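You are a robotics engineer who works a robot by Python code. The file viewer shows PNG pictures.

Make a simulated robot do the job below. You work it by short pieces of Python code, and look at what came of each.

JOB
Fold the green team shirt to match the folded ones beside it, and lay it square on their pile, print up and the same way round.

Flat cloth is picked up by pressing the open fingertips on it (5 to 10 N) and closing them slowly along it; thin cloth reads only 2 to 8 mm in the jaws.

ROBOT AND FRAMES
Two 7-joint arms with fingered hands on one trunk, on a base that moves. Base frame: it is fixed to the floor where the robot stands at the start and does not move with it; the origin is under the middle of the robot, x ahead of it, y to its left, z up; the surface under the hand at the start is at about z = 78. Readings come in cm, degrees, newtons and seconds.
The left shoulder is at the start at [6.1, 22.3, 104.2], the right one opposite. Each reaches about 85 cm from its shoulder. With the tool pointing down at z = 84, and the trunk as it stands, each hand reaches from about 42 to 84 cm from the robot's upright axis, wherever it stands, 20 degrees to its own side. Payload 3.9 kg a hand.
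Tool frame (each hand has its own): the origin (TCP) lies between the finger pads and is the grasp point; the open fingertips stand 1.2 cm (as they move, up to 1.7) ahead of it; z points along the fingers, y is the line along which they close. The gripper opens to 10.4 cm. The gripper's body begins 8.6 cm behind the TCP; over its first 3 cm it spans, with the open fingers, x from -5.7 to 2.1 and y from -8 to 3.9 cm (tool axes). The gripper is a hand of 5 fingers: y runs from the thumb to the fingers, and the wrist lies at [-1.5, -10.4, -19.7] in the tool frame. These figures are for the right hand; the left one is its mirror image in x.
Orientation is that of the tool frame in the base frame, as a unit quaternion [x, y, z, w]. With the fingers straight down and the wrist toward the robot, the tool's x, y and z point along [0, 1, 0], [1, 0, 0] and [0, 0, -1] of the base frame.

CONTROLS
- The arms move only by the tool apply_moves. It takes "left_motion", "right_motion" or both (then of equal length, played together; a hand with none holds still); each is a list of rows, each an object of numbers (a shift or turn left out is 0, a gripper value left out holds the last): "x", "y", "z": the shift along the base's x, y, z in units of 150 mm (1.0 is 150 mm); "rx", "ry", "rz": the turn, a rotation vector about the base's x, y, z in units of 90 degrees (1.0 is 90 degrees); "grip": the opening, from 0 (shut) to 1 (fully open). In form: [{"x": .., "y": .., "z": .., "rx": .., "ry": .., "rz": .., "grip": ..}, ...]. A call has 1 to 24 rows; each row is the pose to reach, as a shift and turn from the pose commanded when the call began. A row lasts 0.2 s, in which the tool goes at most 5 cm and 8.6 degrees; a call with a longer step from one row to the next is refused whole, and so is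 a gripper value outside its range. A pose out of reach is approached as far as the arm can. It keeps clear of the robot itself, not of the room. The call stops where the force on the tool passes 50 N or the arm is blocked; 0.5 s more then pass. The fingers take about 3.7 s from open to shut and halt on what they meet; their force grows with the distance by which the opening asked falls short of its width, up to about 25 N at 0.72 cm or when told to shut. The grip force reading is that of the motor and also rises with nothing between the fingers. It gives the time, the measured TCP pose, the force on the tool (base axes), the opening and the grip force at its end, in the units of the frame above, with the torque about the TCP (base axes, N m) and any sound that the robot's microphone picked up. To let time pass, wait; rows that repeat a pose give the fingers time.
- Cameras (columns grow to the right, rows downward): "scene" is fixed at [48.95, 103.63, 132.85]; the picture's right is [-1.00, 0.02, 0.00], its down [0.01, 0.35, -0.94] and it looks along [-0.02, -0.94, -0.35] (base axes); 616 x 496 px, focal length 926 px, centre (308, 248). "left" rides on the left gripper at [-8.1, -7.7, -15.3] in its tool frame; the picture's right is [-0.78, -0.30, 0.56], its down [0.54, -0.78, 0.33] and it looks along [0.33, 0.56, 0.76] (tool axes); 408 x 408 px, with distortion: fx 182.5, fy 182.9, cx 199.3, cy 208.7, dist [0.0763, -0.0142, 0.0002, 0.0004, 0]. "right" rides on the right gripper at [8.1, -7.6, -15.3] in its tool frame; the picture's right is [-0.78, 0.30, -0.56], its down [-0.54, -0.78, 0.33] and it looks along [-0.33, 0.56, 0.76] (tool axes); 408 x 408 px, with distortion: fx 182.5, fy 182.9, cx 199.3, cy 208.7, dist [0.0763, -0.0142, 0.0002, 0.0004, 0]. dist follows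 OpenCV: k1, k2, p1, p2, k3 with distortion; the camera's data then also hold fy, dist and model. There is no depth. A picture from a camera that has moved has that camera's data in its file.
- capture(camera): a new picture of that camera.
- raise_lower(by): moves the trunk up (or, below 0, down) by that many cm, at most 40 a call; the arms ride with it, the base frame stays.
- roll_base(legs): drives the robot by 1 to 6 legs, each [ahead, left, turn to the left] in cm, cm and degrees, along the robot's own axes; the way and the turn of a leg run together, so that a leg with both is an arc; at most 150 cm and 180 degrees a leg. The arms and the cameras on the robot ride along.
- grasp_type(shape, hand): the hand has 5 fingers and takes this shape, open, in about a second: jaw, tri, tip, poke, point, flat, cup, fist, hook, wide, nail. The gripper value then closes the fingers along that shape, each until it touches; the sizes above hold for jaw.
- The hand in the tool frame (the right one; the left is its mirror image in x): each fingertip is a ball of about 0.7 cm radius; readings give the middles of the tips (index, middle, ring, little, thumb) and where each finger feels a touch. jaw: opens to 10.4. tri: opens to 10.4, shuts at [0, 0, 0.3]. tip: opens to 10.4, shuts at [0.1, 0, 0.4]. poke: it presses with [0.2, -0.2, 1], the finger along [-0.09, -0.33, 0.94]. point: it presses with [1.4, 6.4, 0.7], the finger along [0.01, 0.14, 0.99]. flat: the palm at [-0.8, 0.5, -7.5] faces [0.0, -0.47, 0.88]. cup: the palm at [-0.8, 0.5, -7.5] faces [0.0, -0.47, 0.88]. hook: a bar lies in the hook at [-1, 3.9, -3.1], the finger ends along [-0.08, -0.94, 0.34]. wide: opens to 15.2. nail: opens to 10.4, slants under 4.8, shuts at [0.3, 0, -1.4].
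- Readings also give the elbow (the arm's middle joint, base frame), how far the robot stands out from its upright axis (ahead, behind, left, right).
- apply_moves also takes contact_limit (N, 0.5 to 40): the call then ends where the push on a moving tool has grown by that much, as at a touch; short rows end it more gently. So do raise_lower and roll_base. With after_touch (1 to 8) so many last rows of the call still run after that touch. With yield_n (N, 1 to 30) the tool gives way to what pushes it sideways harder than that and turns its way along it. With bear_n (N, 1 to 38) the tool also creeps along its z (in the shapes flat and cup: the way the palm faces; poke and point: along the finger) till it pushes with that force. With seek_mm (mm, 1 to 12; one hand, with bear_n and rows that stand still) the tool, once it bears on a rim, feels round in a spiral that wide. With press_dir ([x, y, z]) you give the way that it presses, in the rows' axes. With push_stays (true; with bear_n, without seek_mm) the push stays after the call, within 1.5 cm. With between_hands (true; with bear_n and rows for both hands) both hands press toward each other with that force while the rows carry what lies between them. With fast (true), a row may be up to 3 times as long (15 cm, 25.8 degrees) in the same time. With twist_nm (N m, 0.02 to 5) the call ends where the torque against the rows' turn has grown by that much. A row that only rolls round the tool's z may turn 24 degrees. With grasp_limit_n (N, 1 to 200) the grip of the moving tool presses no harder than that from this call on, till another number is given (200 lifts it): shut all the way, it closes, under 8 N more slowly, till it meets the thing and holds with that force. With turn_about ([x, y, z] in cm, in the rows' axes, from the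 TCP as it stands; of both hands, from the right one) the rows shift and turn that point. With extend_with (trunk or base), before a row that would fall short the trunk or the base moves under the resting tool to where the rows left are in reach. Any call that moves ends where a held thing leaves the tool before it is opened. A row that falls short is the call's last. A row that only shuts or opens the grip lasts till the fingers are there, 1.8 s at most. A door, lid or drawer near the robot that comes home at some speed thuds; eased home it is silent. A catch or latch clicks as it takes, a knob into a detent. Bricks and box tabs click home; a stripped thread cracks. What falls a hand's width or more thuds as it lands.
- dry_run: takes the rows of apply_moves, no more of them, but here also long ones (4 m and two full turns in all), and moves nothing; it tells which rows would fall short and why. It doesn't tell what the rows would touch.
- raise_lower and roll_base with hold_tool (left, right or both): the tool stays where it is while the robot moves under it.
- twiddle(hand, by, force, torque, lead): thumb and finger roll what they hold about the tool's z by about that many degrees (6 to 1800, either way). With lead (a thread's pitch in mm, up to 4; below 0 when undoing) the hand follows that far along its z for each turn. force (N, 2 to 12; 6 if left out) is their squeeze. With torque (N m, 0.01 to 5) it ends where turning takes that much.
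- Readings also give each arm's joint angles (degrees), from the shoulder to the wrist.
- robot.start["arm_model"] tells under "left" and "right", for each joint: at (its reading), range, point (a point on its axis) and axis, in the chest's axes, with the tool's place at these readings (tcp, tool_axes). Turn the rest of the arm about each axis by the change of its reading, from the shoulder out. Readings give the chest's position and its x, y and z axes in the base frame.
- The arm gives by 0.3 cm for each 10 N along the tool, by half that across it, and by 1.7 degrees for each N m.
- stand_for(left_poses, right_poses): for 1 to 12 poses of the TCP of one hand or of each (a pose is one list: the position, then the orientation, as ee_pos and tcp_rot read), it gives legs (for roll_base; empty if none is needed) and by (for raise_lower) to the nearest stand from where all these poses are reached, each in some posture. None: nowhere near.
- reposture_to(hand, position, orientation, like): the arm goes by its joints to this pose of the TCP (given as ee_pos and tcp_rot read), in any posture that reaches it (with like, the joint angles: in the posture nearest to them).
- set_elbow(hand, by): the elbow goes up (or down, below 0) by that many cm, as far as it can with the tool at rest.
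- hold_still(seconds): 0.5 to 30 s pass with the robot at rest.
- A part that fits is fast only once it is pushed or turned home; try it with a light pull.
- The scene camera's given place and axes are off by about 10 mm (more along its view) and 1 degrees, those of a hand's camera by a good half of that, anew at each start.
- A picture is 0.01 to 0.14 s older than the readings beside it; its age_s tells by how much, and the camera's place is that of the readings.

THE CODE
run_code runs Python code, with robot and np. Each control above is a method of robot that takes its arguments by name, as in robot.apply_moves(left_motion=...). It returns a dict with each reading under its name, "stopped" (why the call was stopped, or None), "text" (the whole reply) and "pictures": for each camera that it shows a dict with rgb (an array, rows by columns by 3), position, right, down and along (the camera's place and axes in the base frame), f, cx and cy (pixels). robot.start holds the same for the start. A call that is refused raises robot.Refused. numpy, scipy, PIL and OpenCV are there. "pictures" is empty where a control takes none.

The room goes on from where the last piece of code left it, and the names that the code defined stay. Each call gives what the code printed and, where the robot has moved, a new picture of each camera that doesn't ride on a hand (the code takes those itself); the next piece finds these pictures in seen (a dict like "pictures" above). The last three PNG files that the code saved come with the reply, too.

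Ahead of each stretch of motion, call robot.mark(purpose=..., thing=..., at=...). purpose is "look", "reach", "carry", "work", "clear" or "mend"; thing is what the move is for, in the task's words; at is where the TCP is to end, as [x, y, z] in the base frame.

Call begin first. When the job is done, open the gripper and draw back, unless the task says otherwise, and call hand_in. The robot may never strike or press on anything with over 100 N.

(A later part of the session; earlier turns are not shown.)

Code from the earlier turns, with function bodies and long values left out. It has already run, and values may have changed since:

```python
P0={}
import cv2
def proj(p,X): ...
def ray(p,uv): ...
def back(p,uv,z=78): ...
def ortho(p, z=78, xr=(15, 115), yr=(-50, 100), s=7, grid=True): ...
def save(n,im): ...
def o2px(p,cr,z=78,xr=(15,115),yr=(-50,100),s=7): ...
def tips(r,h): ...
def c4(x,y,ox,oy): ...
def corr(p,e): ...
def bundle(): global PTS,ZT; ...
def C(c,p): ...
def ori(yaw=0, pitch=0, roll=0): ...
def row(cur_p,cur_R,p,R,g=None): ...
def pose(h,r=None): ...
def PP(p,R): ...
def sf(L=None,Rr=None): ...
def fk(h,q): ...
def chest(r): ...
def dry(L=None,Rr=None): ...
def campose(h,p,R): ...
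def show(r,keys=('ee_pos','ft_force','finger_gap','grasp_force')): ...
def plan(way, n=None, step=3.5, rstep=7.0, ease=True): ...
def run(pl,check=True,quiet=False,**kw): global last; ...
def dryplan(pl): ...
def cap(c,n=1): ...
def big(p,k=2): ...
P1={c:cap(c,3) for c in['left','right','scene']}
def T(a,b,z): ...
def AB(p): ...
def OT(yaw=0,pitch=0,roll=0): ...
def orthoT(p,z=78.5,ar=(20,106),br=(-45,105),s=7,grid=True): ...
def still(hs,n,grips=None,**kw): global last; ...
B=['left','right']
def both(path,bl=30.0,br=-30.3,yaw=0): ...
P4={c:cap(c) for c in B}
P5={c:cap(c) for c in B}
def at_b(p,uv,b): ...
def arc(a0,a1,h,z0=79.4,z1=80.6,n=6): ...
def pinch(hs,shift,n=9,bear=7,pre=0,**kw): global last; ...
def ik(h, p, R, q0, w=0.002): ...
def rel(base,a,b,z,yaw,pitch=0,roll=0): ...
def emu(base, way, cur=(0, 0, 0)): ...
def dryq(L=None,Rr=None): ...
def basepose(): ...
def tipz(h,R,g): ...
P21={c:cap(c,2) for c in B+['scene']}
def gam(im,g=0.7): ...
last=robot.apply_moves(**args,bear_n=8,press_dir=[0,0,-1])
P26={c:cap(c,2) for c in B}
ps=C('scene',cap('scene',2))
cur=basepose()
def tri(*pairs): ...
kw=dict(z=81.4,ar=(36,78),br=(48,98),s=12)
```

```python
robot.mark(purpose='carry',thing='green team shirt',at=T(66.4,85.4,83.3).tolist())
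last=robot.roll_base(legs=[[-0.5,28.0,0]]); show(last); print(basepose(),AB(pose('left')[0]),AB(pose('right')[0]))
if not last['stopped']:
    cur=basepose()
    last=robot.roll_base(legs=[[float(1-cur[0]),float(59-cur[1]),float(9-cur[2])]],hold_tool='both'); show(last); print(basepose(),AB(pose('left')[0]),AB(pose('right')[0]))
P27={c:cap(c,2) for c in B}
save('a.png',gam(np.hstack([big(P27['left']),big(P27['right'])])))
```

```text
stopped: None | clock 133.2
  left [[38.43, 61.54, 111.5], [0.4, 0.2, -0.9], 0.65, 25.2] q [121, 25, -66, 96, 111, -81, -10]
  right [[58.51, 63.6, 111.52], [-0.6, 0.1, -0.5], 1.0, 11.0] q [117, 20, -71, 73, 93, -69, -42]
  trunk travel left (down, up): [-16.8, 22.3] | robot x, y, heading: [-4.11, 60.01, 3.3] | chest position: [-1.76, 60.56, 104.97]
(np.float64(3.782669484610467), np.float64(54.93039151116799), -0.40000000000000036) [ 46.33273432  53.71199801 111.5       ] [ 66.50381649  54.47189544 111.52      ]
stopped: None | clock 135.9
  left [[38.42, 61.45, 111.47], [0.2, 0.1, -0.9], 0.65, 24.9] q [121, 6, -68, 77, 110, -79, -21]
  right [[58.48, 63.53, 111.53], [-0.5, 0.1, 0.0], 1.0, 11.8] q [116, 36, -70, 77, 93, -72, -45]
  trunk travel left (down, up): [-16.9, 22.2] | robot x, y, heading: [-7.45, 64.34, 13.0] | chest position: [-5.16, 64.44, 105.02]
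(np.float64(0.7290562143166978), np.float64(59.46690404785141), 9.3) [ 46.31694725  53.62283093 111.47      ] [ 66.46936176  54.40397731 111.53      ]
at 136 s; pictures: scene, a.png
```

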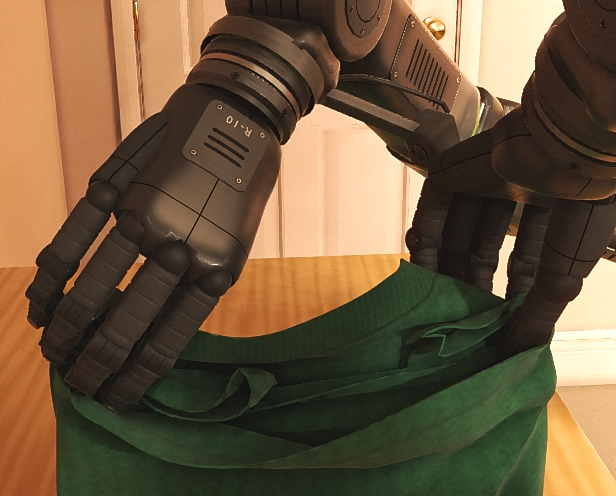

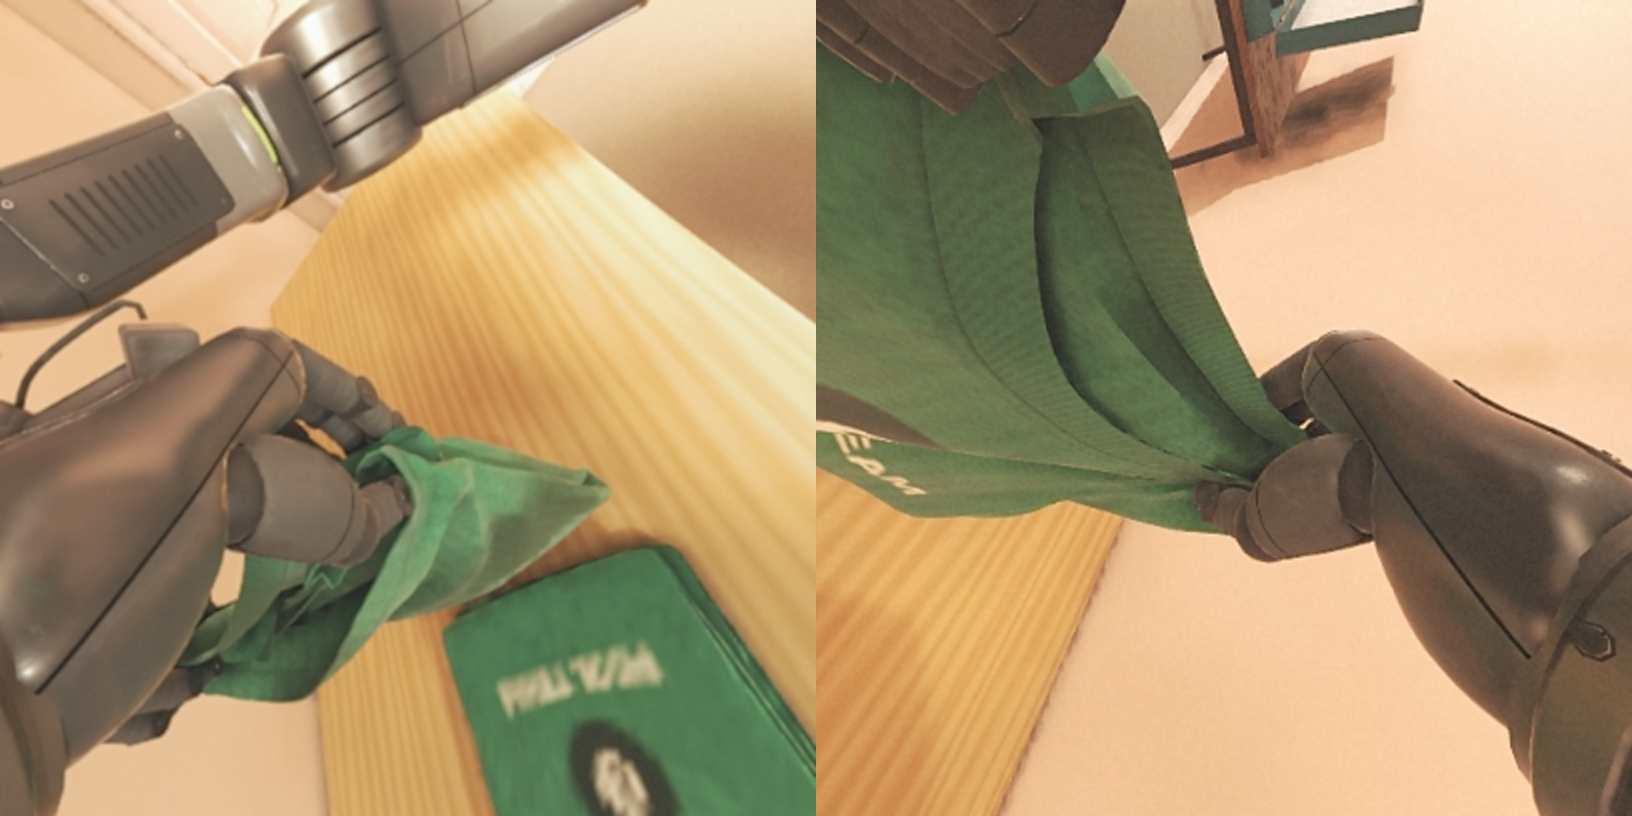

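```python
save('a.png',gam(orthoT(C('left',P27['left']),z=81.4,ar=(36,78),br=(42,92),s=16)))
layp=[(57,107.8),(62,105),(68,100.5),(75,94),(81,87.5),(84.0,83.6)]
def laywp(pts,f0=0,f1=1):
    L=[];R_=[]
    for i,(b,z) in enumerate(pts):
        f=np.clip((b-54)/30,0,1)
        L.append((T(46.25,b,z),OT(-88,12*f,10-4*f))); R_.append((T(66.4,b+0.8+0.3*f,z),OT(87-3*f,0,-35+6*f)))
    return {'left':L,'right':R_}
dryplan(plan(laywp(layp+[(88,83.6)]),step=1.8))
```

```text
30 rows: every row is in reach
at 136 s; pictures: scene, a.png
```

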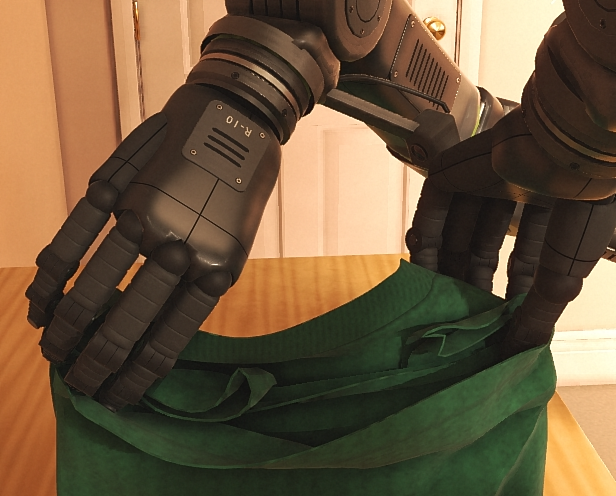

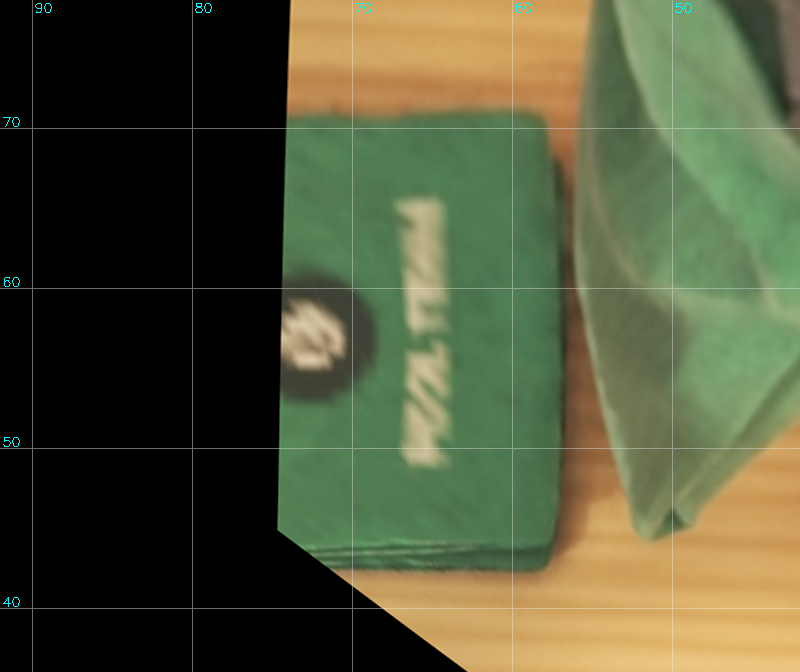

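```python
def laywp(pts):
    L=[];R_=[]
    for i,(b,z) in enumerate(pts):
        f=np.clip((b-54)/30,0,1)
        L.append((T(46.4,b,z),OT(-88,12*f,10-4*f))); R_.append((T(66.55,b+0.8+0.2*f,z),OT(87-3*f,0,-35+6*f)))
    return {'left':L,'right':R_}
run(plan(laywp([(56.5,107.8),(62,104.6),(68,100),(75,93.5)]),step=1.6))
P28={c:cap(c,2) for c in B}
save('a.png',gam(np.hstack([big(P28['left']),big(P28['right'])])))
save('b.png',gam(np.hstack([orthoT(C(c,P28[c]),z=82,ar=(36,78),br=(45,92),s=14) for c in B])))
```

```text
stopped: None | clock 141.7
  left [[37.08, 83.01, 93.48], [0.2, -0.1, -0.5], 0.62, 25.1] q [91, 45, -64, 102, 112, -71, -43]
  right [[57.1, 85.14, 93.53], [-0.7, 0.0, 0.0], 1.0, 10.9] q [103, 10, -81, 67, 75, -55, -25]
  left joints allow a turn about the tool's z of: [140.0, -190.0] | right joints allow a turn about the tool's z of: [50.0, -40.0] | trunk travel left (down, up): [-16.9, 22.2] | robot x, y, heading: [-7.45, 64.34, 13.0] | chest position: [-5.19, 64.67, 105.0]
at 142 s; pictures: scene, a.png, b.png
```

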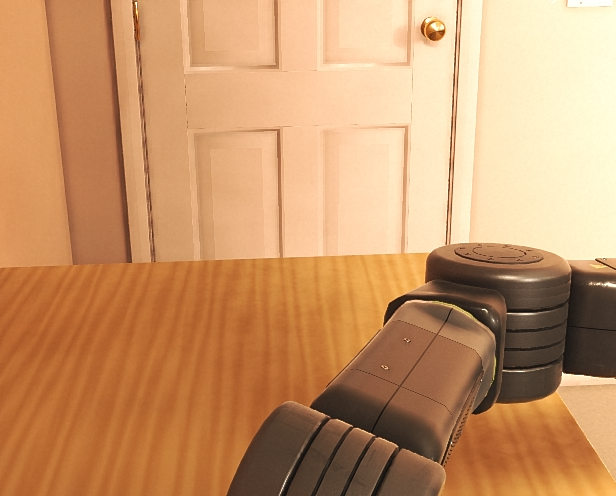

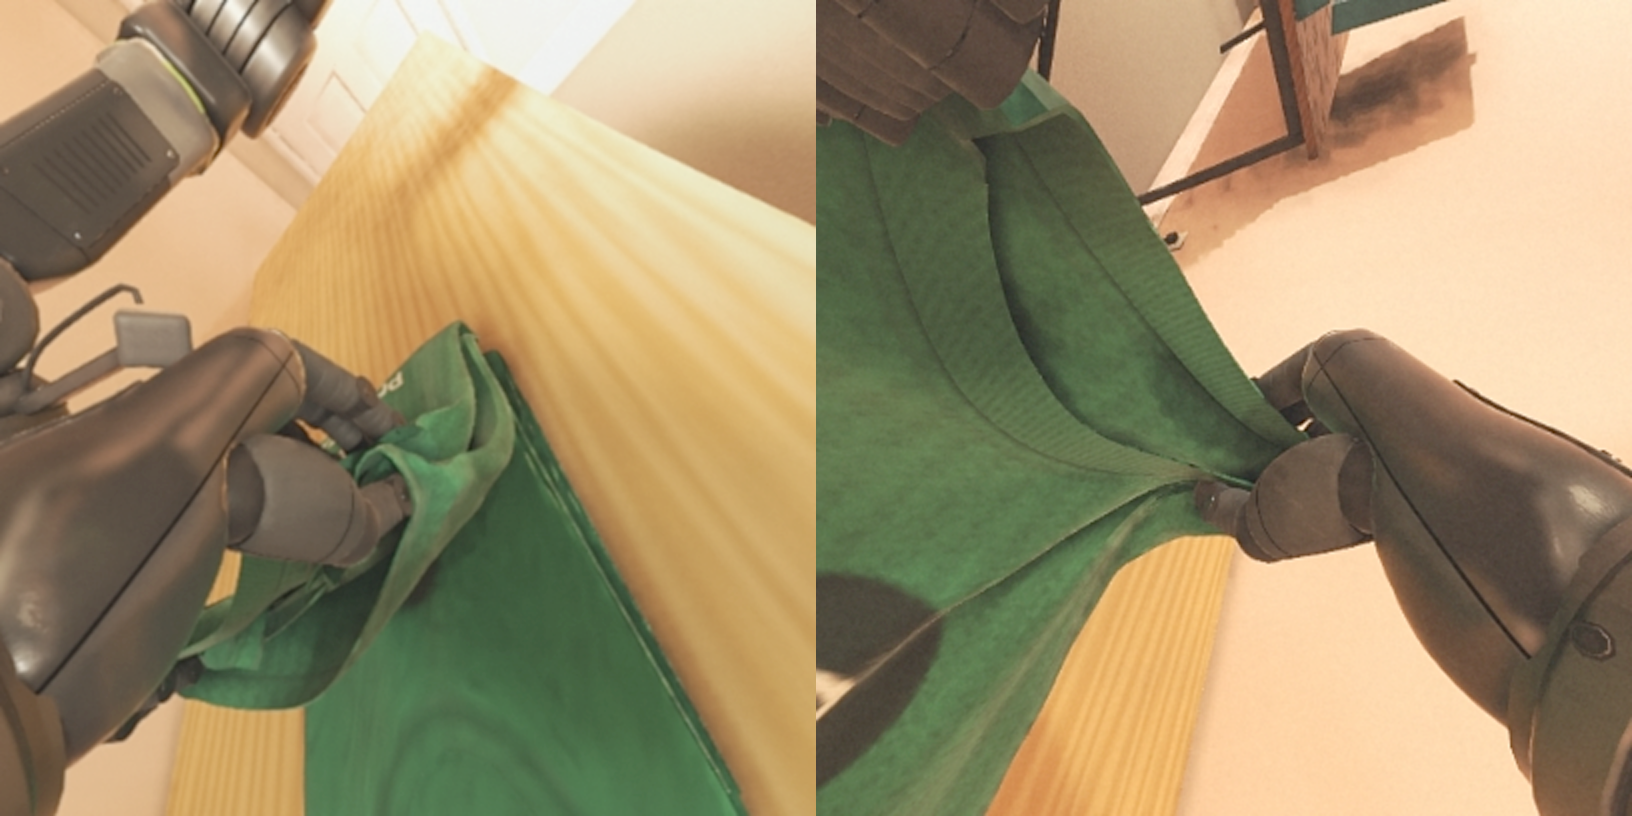

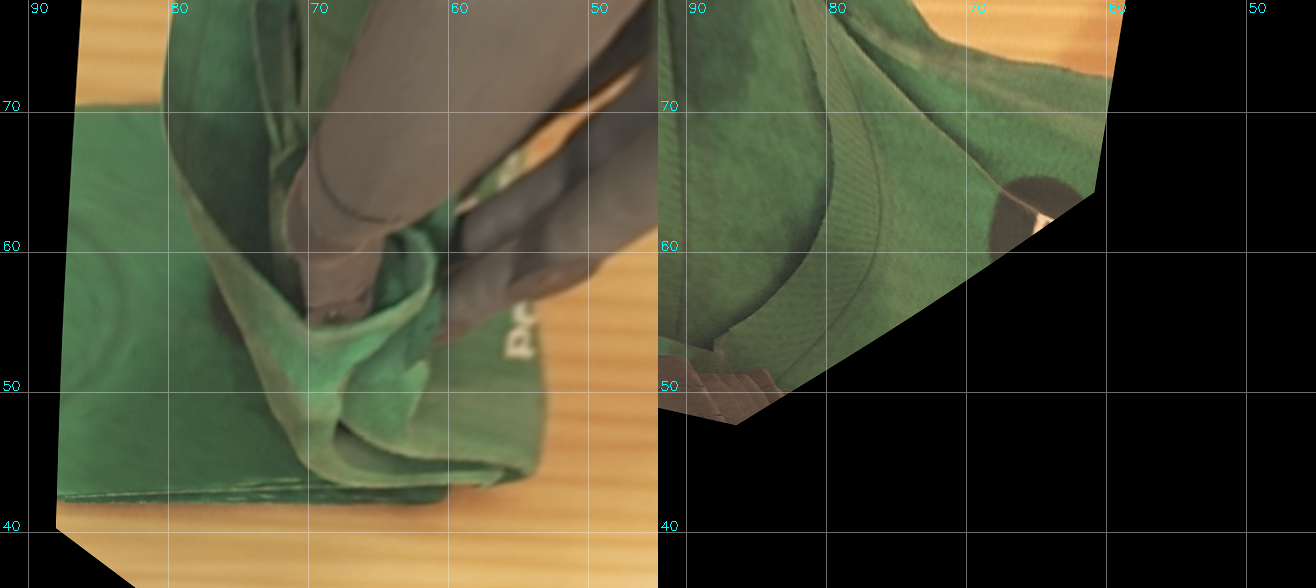

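```python
run(plan(laywp([(80.5,88),(83.3,85),(84.3,83.5)]),step=1.5))
P29={c:cap(c,2) for c in B}
save('a.png',gam(np.hstack([big(P29['left']),big(P29['right'])])))
save('b.png',gam(np.hstack([orthoT(C(c,P29[c]),z=82,ar=(36,78),br=(48,96),s=14) for c in B])))
```

```text
stopped: None | clock 144.3
  left [[36.55, 91.86, 83.93], [1.0, -2.9, 7.7], 0.6, 25.1] q [77, 55, -63, 96, 118, -70, -66]
  right [[56.62, 94.25, 83.7], [-1.0, -3.2, 4.5], 0.93, 21.4] q [95, -9, -83, 42, 72, -46, -31]
  left joints allow a turn about the tool's z of: [130.0, -200.0] | right joints allow a turn about the tool's z of: [50.0, -10.0] | trunk travel left (down, up): [-16.9, 22.2] | robot x, y, heading: [-7.45, 64.33, 13.0] | chest position: [-5.34, 64.61, 104.98]
at 146 s; pictures: scene, a.png, b.png
```

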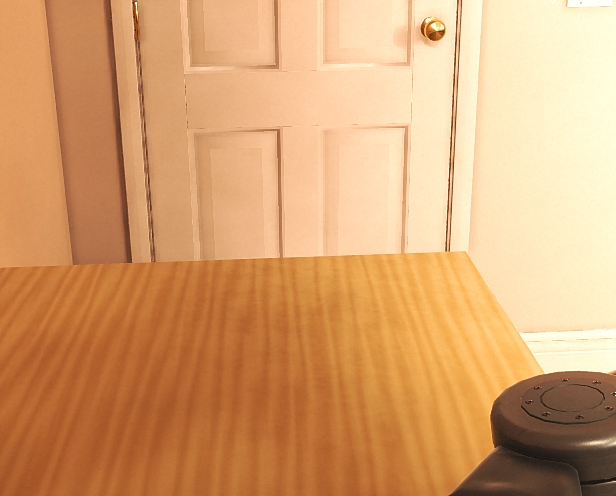

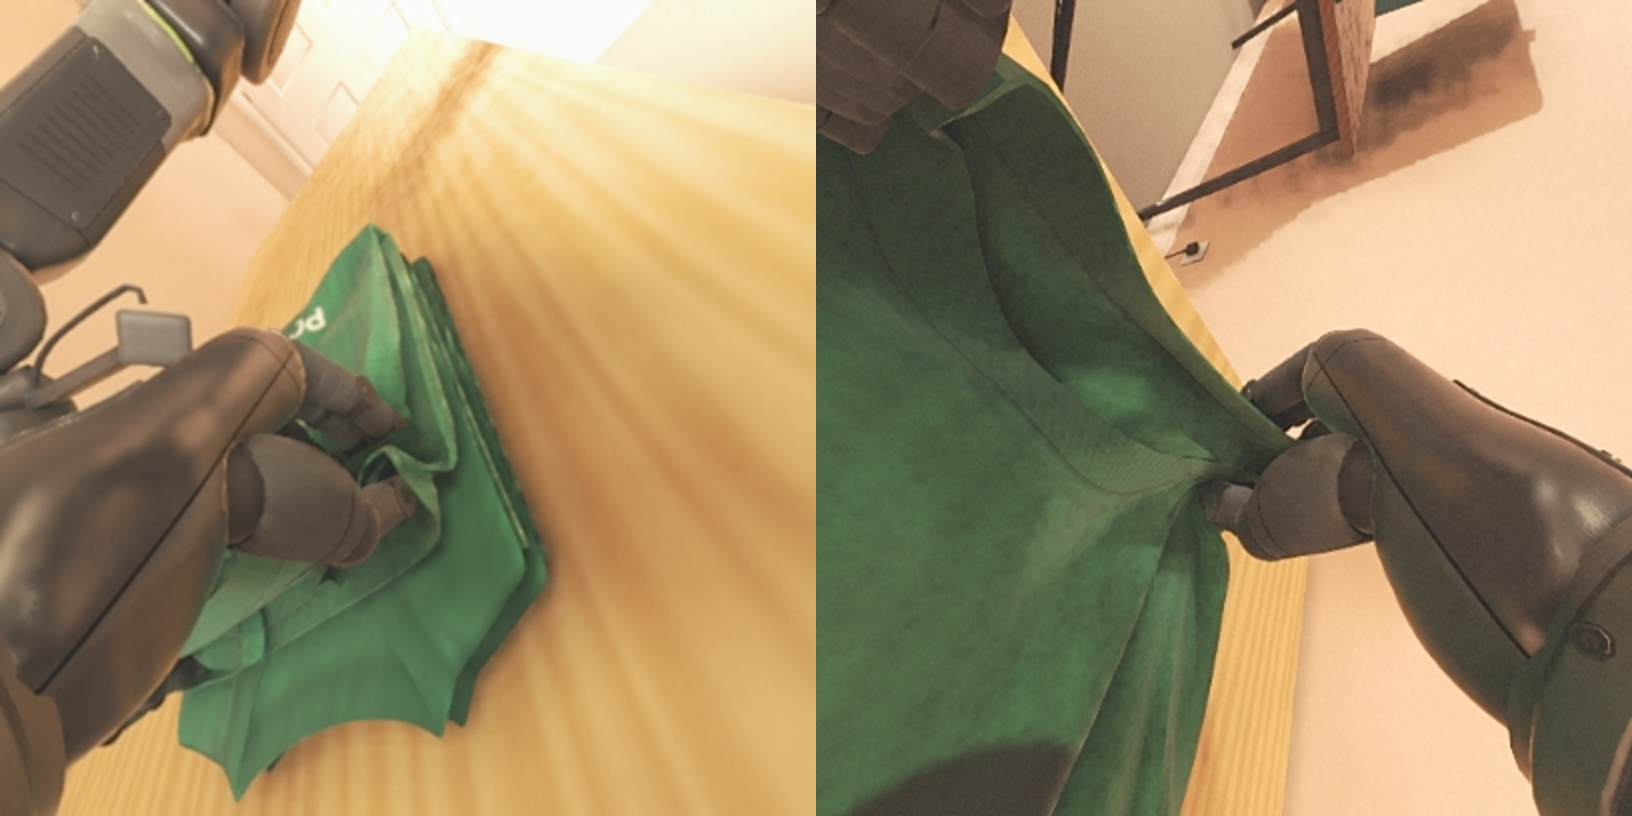

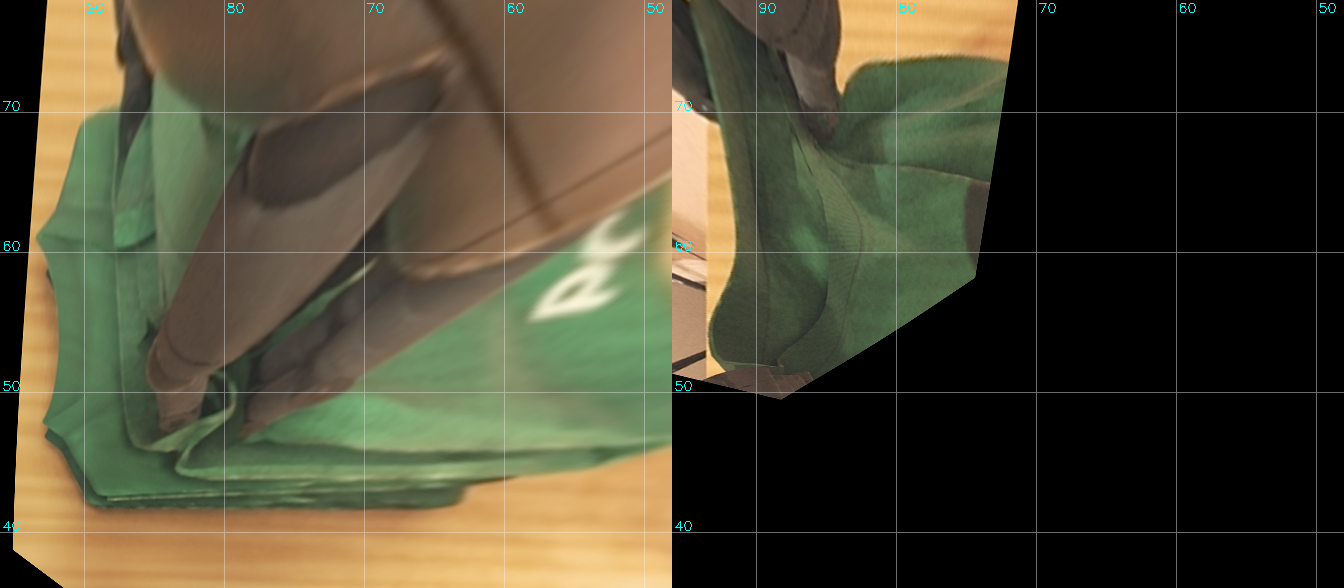

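```python
p29=C('left',cap('left',5)); p28=C('left',P28['left']); p27=C('left',P27['left'])
save('a.png',np.hstack([gam(cv2.resize(p29['rgb'][95:205,150:260],None,fx=8,fy=8,interpolation=cv2.INTER_CUBIC)),gam(cv2.resize(p28['rgb'][140:250,180:290],None,fx=8,fy=8,interpolation=cv2.INTER_CUBIC))]))
for z in[82,83,84,85,86]:
    print(z,AB(back(p29,(186.5,112.5),z)).round(1),AB(back(p28,(230,160.5),z)).round(1))
for z in[78.5,79.5,80.5]: print(z,AB(back(p29,(211,129),z)).round(1),AB(back(p28,(247,175),z)).round(1))
print(AB(p29['position']),AB(pose('left')[0]),AB(pose('right')[0]))
# pile height from the two collar tips
for uv29,cr in [((222,368),(686,356)),((119,399),(682,185))]:
    pp=C('left',P4['left']); X=T(78-cr[1]/12,98-(cr[0]-600)/12,81.4)
    print(tri((p29,uv29),(pp,proj(pp,X))))
```

```text
82 [[46.3 48.1 82. ]] [[44.  54.4 82. ]]
83 [[45.6 51.5 83. ]] [[43.6 55.6 83. ]]
84 [[44.9 54.8 84. ]] [[43.3 56.9 84. ]]
85 [[44.2 58.1 85. ]] [[43.  58.1 85. ]]
86 [[43.5 61.4 86. ]] [[42.7 59.4 86. ]]
78.5 [[43.4 55.9 78.5]] [[43.2 57.1 78.5]]
79.5 [[43.1 58.1 79.5]] [[42.9 58.  79.5]]
80.5 [[42.7 60.3 80.5]] [[42.7 59.  80.5]]
[36.90109033 93.77251301 95.70106854] [46.41327254 84.0901203  83.93      ] [66.59567122 85.1799752  83.7       ]
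(array([48.9, 92.9, 80.3]), [array([ 1.5, -0.6]), array([-0.1, -0.4])])
(array([63.6, 93.3, 80.3]), [array([ 1.7, -0.9]), array([-0.3, -0.3])])
at 148 s; pictures: a.png
```

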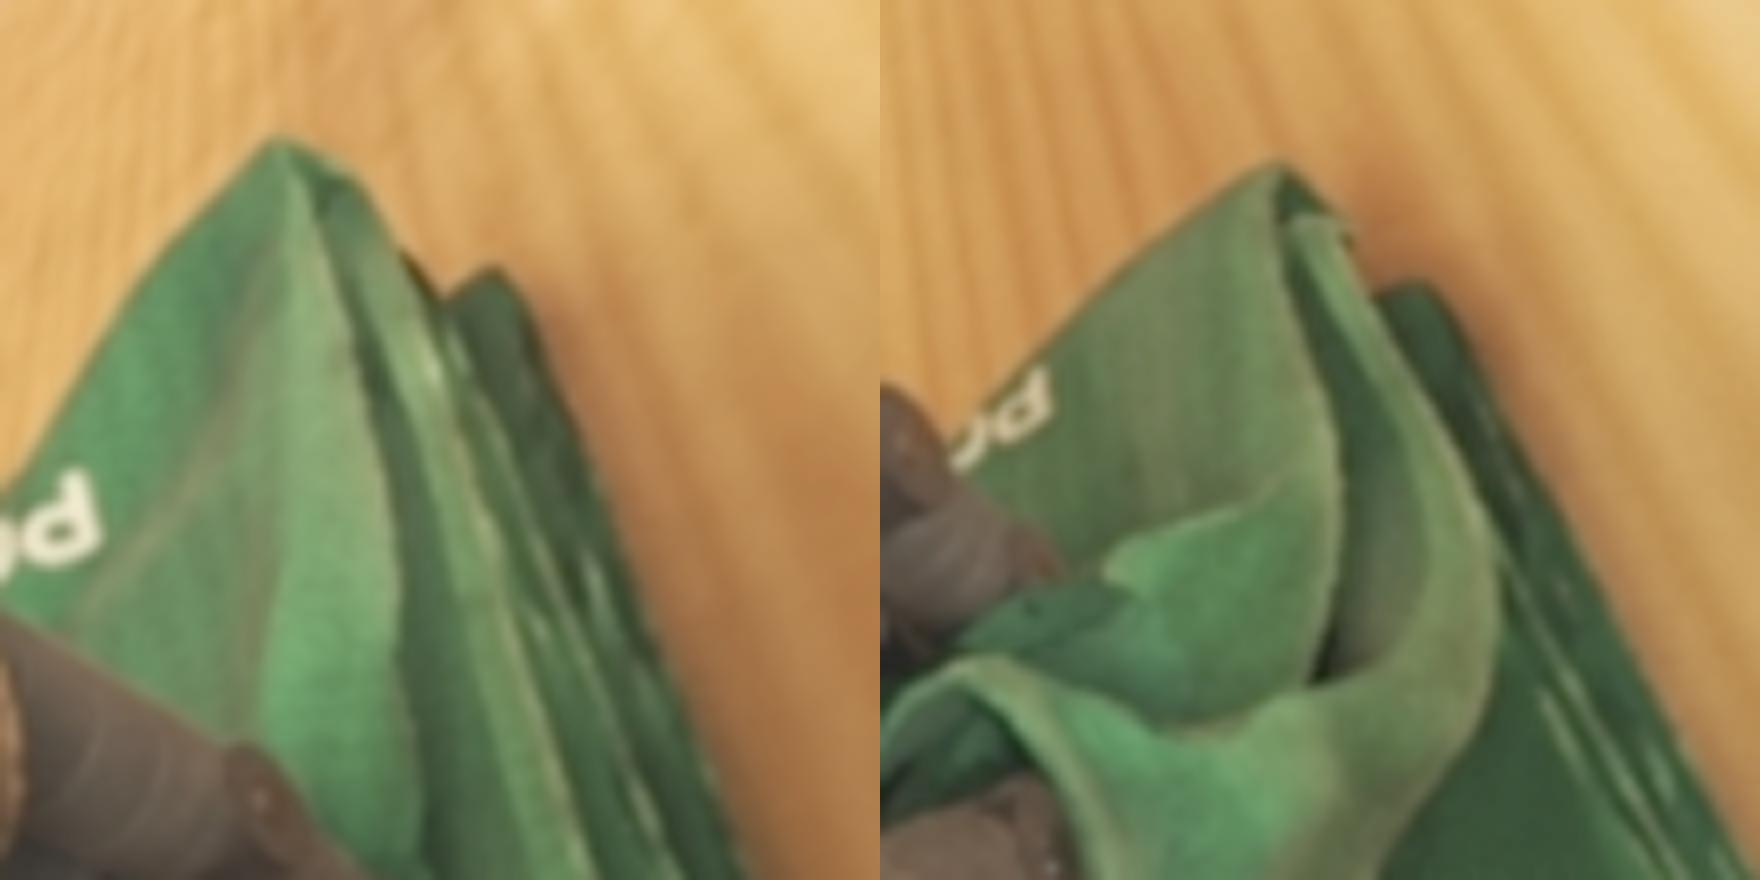

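```python
robot.mark(purpose='carry',thing='green team shirt',at=T(66.3,86.3,84.6).tolist())
run(plan({'left':[(T(46.3,84.4,84.9),OT(-88,12,6)),(T(46.1,85.5,85.1),OT(-88,12,6))],'right':[(T(66.5,85.4,84.6),OT(84,0,-29)),(T(66.3,86.3,84.7),OT(84,0,-29))]},n=4))
robot.mark(purpose='clear',thing='green team shirt',at=T(64,90,94).tolist())
n=10; f=np.linspace(0,1,n+1)[1:]
pl_={'left':[(T(46.0,85.6+2.9*x,84.9+0.3*x),OT(-88,12-10*x,6),0.52*x) for x in f],'right':[(T(66.3,86.3+2.9*x,84.6+0.4*x),OT(84-3*x,5*x,-29),0.52*x) for x in f]}
run(pl_)
P30={c:cap(c,2) for c in B}
save('a.png',gam(np.hstack([big(P30['left']),big(P30['right'])])))
for h in B: print(AB(pose(h)[0]).round(1),AB(tips(last,h)).round(1))
```

```text
stopped: None | clock 149.1
  left [[36.08, 93.38, 84.69], [0.8, -0.7, 0.2], 0.6, 25.3] q [77, 56, -62, 96, 119, -72, -66]
  right [[56.3, 95.51, 84.57], [-0.3, -0.3, 0.6], 0.6, 11.8] q [95, -11, -82, 41, 71, -46, -30]
  left joints allow a turn about the tool's z of: [130.0, -200.0] | right joints allow a turn about the tool's z of: [50.0, -10.0] | trunk travel left (down, up): [-16.9, 22.2] | robot x, y, heading: [-7.45, 64.35, 13.0] | chest position: [-5.21, 64.76, 104.95]
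stopped: None | clock 152.8
  left [[35.85, 96.22, 85.19], [0.1, 0.1, -0.3], 5.2, 0.2] q [83, 57, -65, 96, 113, -77, -63]
  right [[56.03, 98.25, 84.92], [0.1, 0.0, 0.4], 5.35, 0.0] q [95, -16, -82, 35, 69, -43, -26]
  left joints allow a turn about the tool's z of: [100.0, -200.0] | right joints allow a turn about the tool's z of: [0.0, 0.0] | trunk travel left (down, up): [-16.9, 22.2] | robot x, y, heading: [-7.45, 64.34, 13.0] | chest position: [-5.25, 64.79, 105.02]
[46.  88.5 85.2] [[45.5 85.  84.9]
 [47.2 85.1 85. ]
 [48.7 85.1 85.5]
 [50.3 85.1 86.9]
 [45.9 92.1 84.9]]
[66.3 89.2 84.9] [[66.5 92.7 84.6]
 [68.  92.4 85.3]
 [69.2 92.1 86.5]
 [69.8 92.  88.3]
 [65.8 85.8 84.4]]
at 153 s; pictures: scene, a.png
```

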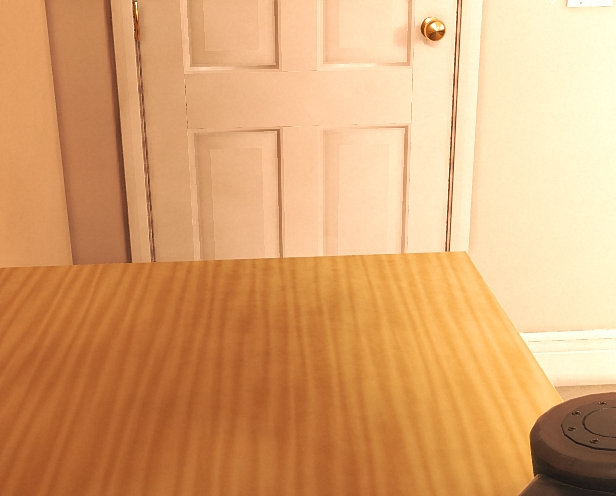

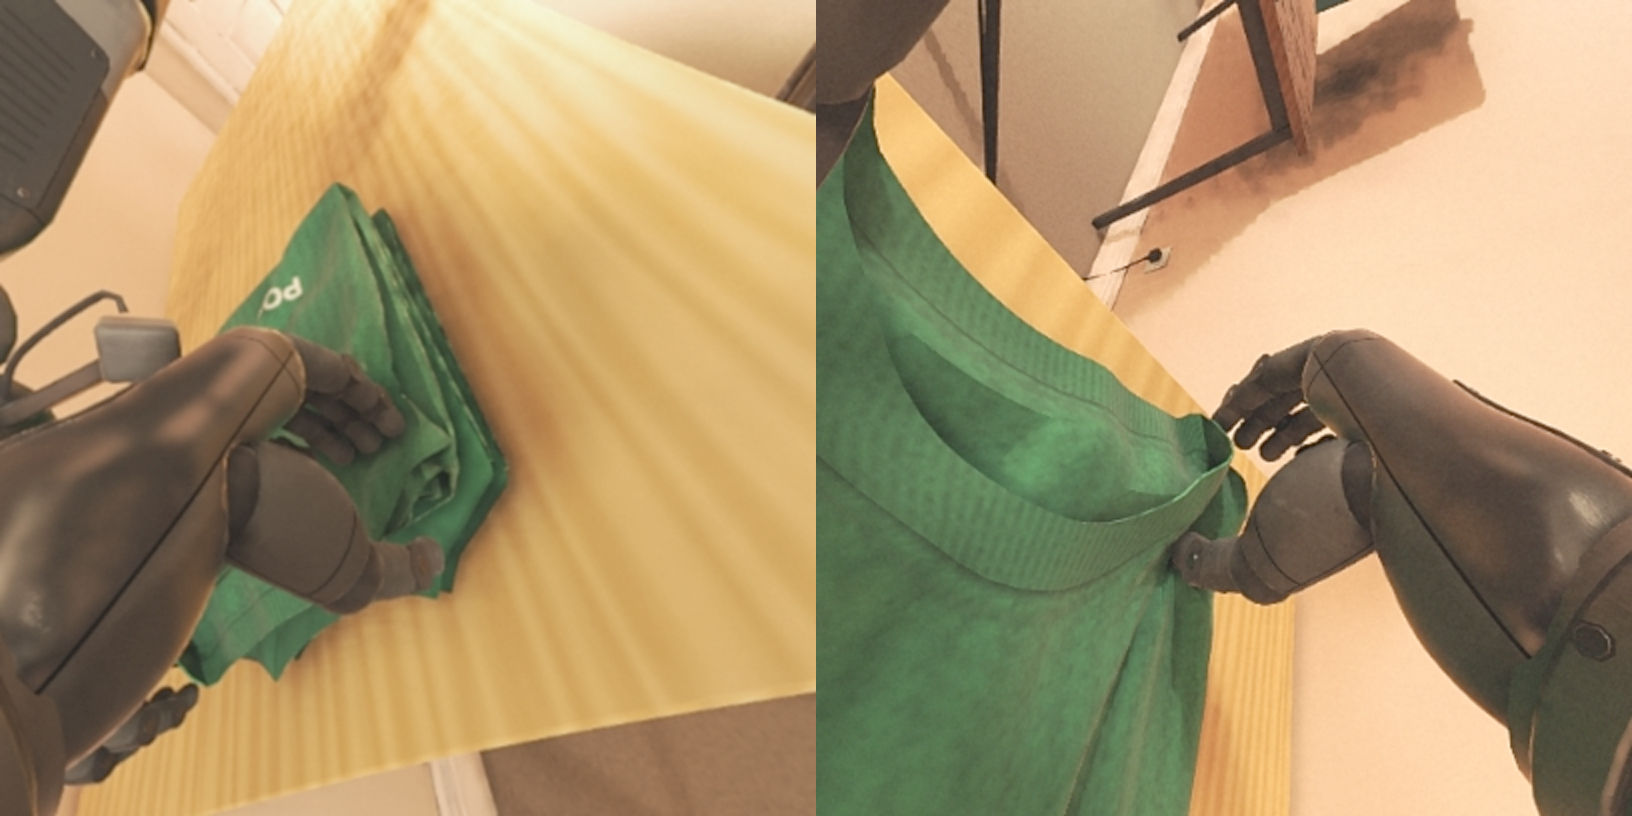

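```python
wl=[(T(45.8,91.5,84.7),OT(-88,-2,5),0.52),(T(45.5,95.5,84.2),OT(-88,-4,5),0.52),(T(45.3,97,87),OT(-86,-4,5),0.55)]
wr=[(T(66.3,90.7,84.8),OT(80,9,-30),0.46),(T(66.3,92,84.8),OT(79,12,-32),0.4),(T(65.5,91.5,88),OT(78,11,-32),0.4)]
run(plan({'left':wl,'right':wr},step=1.4),quiet=True)
wl=[(T(44.5,98,95),OT(-65,0,3),0.7),(T(44,97,106),OT(0,0,0),1.0)]
wr=[(T(62,82,96),OT(65,6,-24),0.6),(T(52,52,106),OT(9,0,0),1.0)]
robot.mark(purpose='clear',thing='green team shirt',at=T(44,97,106).tolist())
run(plan({'left':wl,'right':wr}))
P31={c:cap(c,4) for c in B}
save('a.png',gam(np.hstack([big(P31['left']),big(P31['right'])]),0.8))
save('b.png',gam(np.hstack([orthoT(C(c,P31[c]),z=83.5,ar=(35,79),br=(48,100),s=15) for c in B]),0.8))
```

```text
stopped: None | clock 159.1
  left [[33.33, 104.59, 105.98], [0.3, 0.0, -0.4], 9.8, 0.1] q [113, 65, -64, 108, 86, -94, 33]
  right [[44.19, 60.09, 106.08], [0.2, 0.2, 0.3], 9.35, 0.1] q [118, 42, -71, 109, 79, -100, 64]
  left joints allow a turn about the tool's z of: [110.0, -130.0] | right joints allow a turn about the tool's z of: [120.0, -140.0] | trunk travel left (down, up): [-16.9, 22.2] | robot x, y, heading: [-7.45, 64.34, 13.0] | chest position: [-5.3, 64.62, 105.0]
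at 163 s; pictures: scene, a.png, b.png
```

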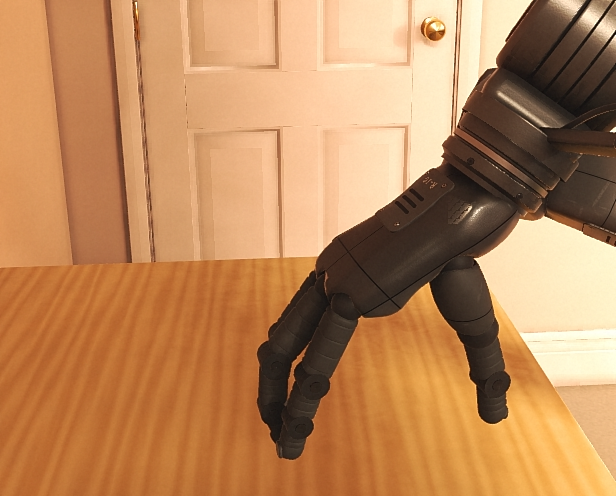

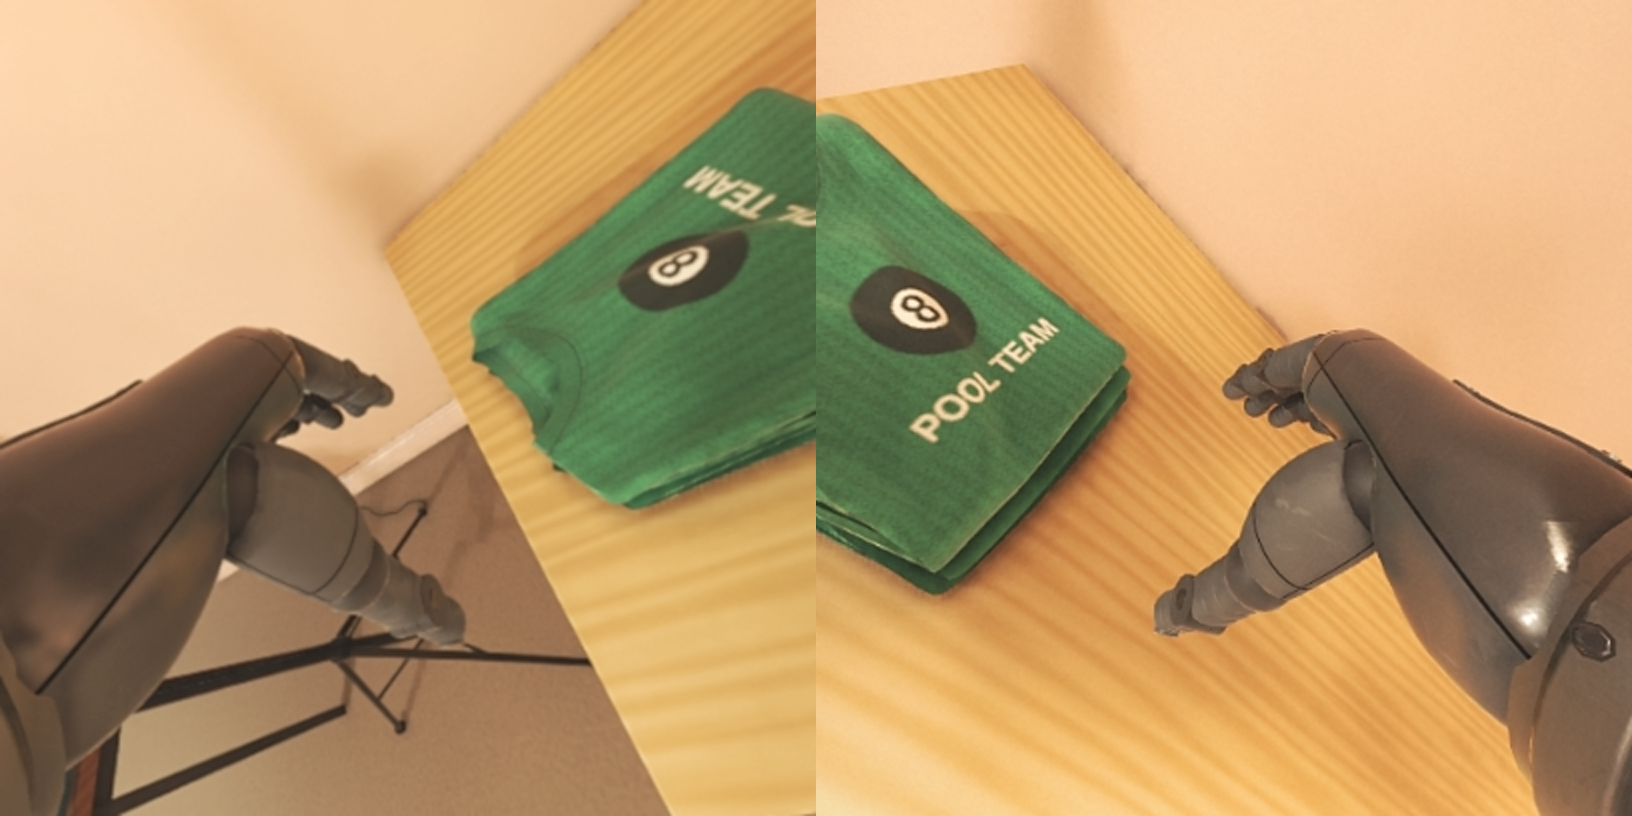

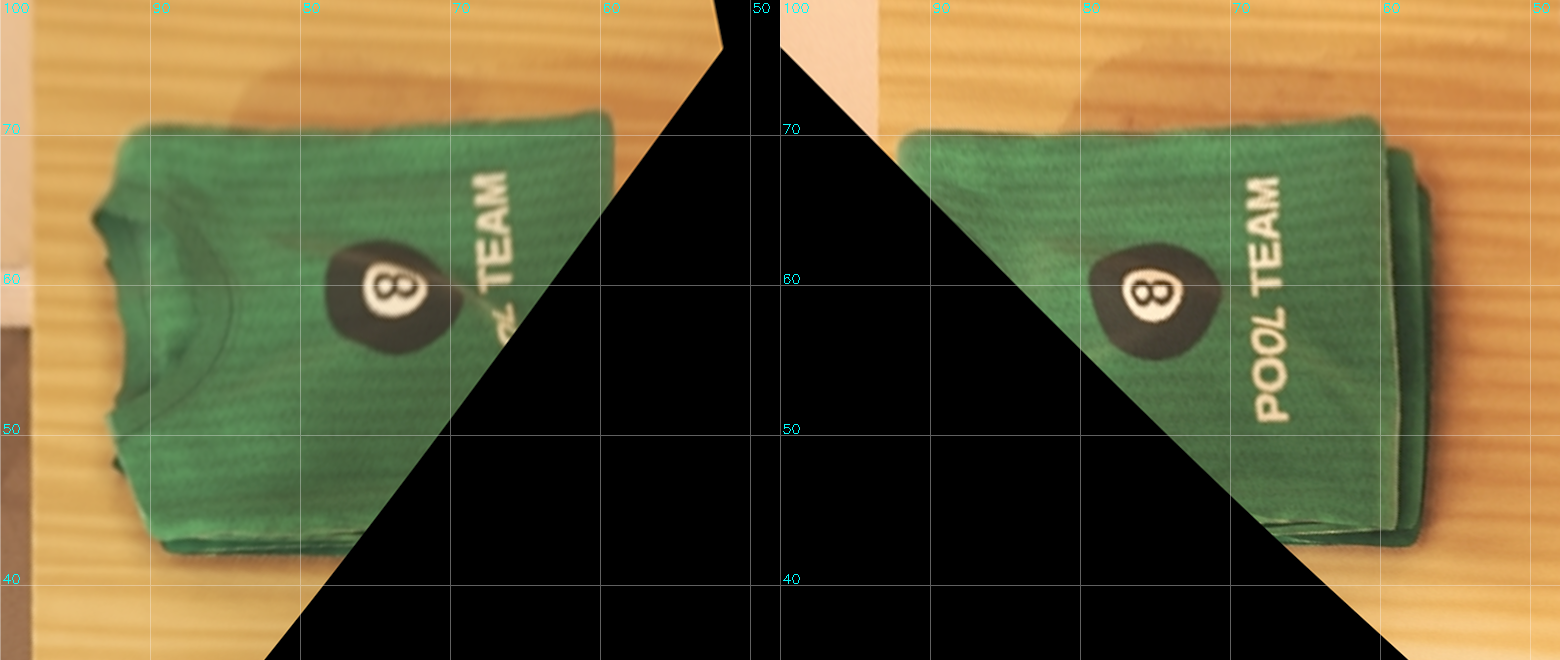

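```python
P32={c:cap(c,4) for c in B}
pl2,pr2=C('left',P32['left']),C('right',P32['right'])
def o(p,c,r): return proj(p,T(79-r/15,100-c/15,83.5))
l,r_=C('left',P31['left']),C('right',P31['right'])
for nm,(cl,cr) in dict(ball=((395,289),(1152-780,294)),textM=((490,173),(1263-780,178)),farfold=((609,112),(1380-780,118)),farshoulder=((128,128),(903-780,134))).items():
    print(nm,tri((l,o(l,*cl)),(r_,o(r_,*cr)))[0])
print('change',[float(np.abs(P32[c]['rgb'].astype(float)-P31[c]['rgb']).mean().round(1)) for c in B])
save('a.png',np.hstack([cv2.resize(P32['left']['rgb'][30:270,220:408],None,fx=4,fy=4,interpolation=cv2.INTER_CUBIC),cv2.resize(P32['right']['rgb'][60:300,0:188],None,fx=4,fy=4,interpolation=cv2.INTER_CUBIC)]))
```

```text
ball [58.6 74.4 85.3]
textM [66.9 67.7 84.1]
farfold [70.7 60.  84.2]
farshoulder [69.8 91.4 84. ]
change [3.5, 6.8]
at 168 s; pictures: a.png
```

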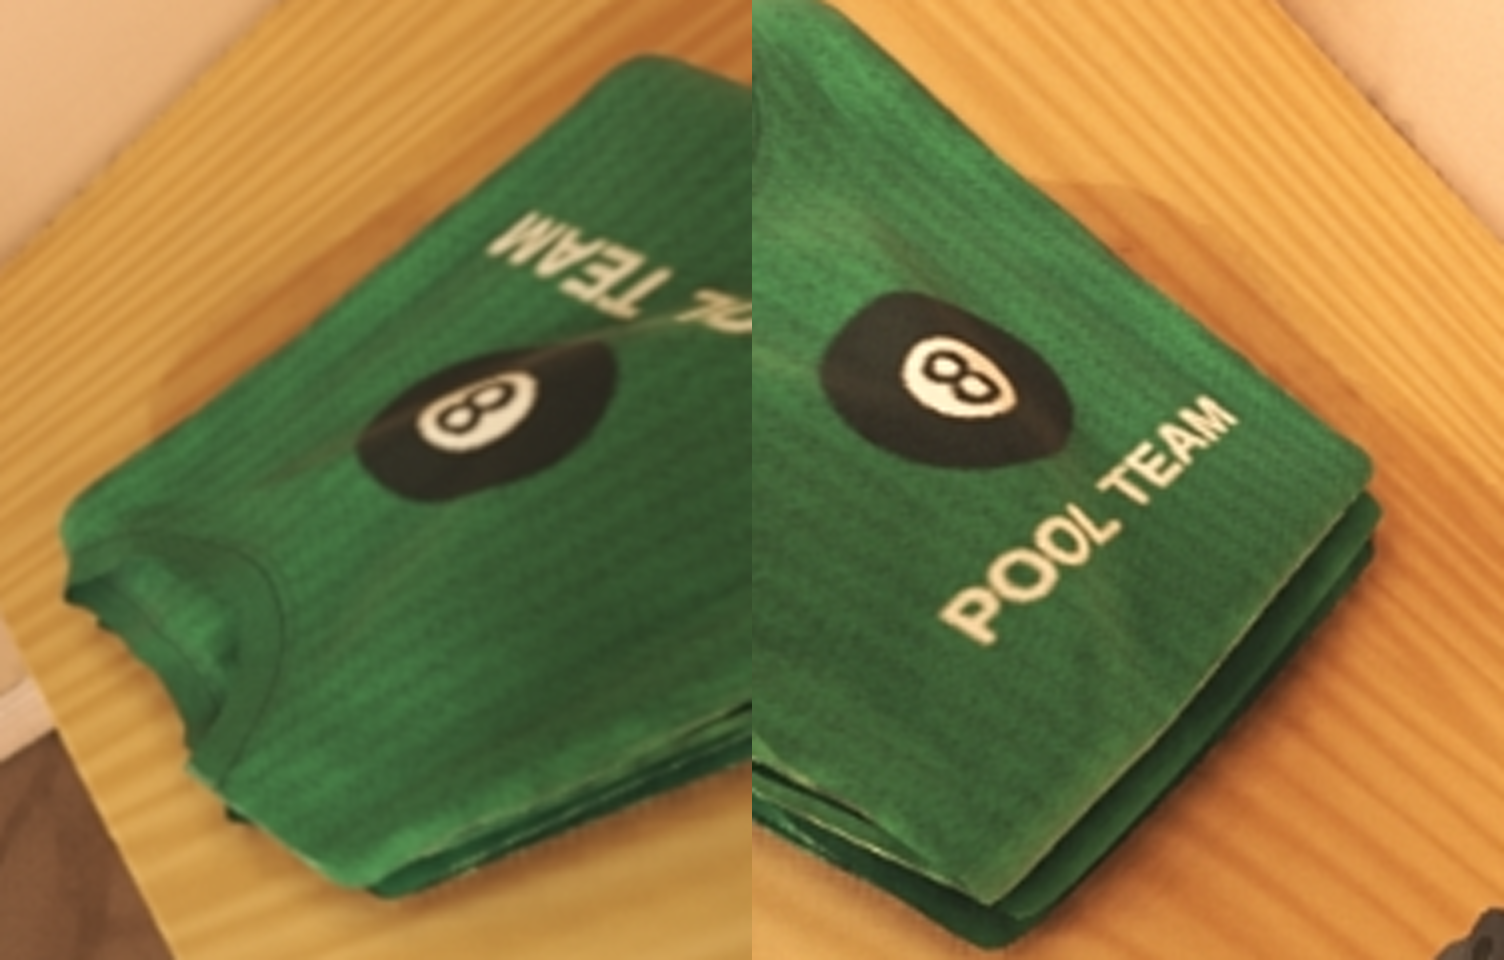

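Request:
hand_in()

```text
Handed in.
```

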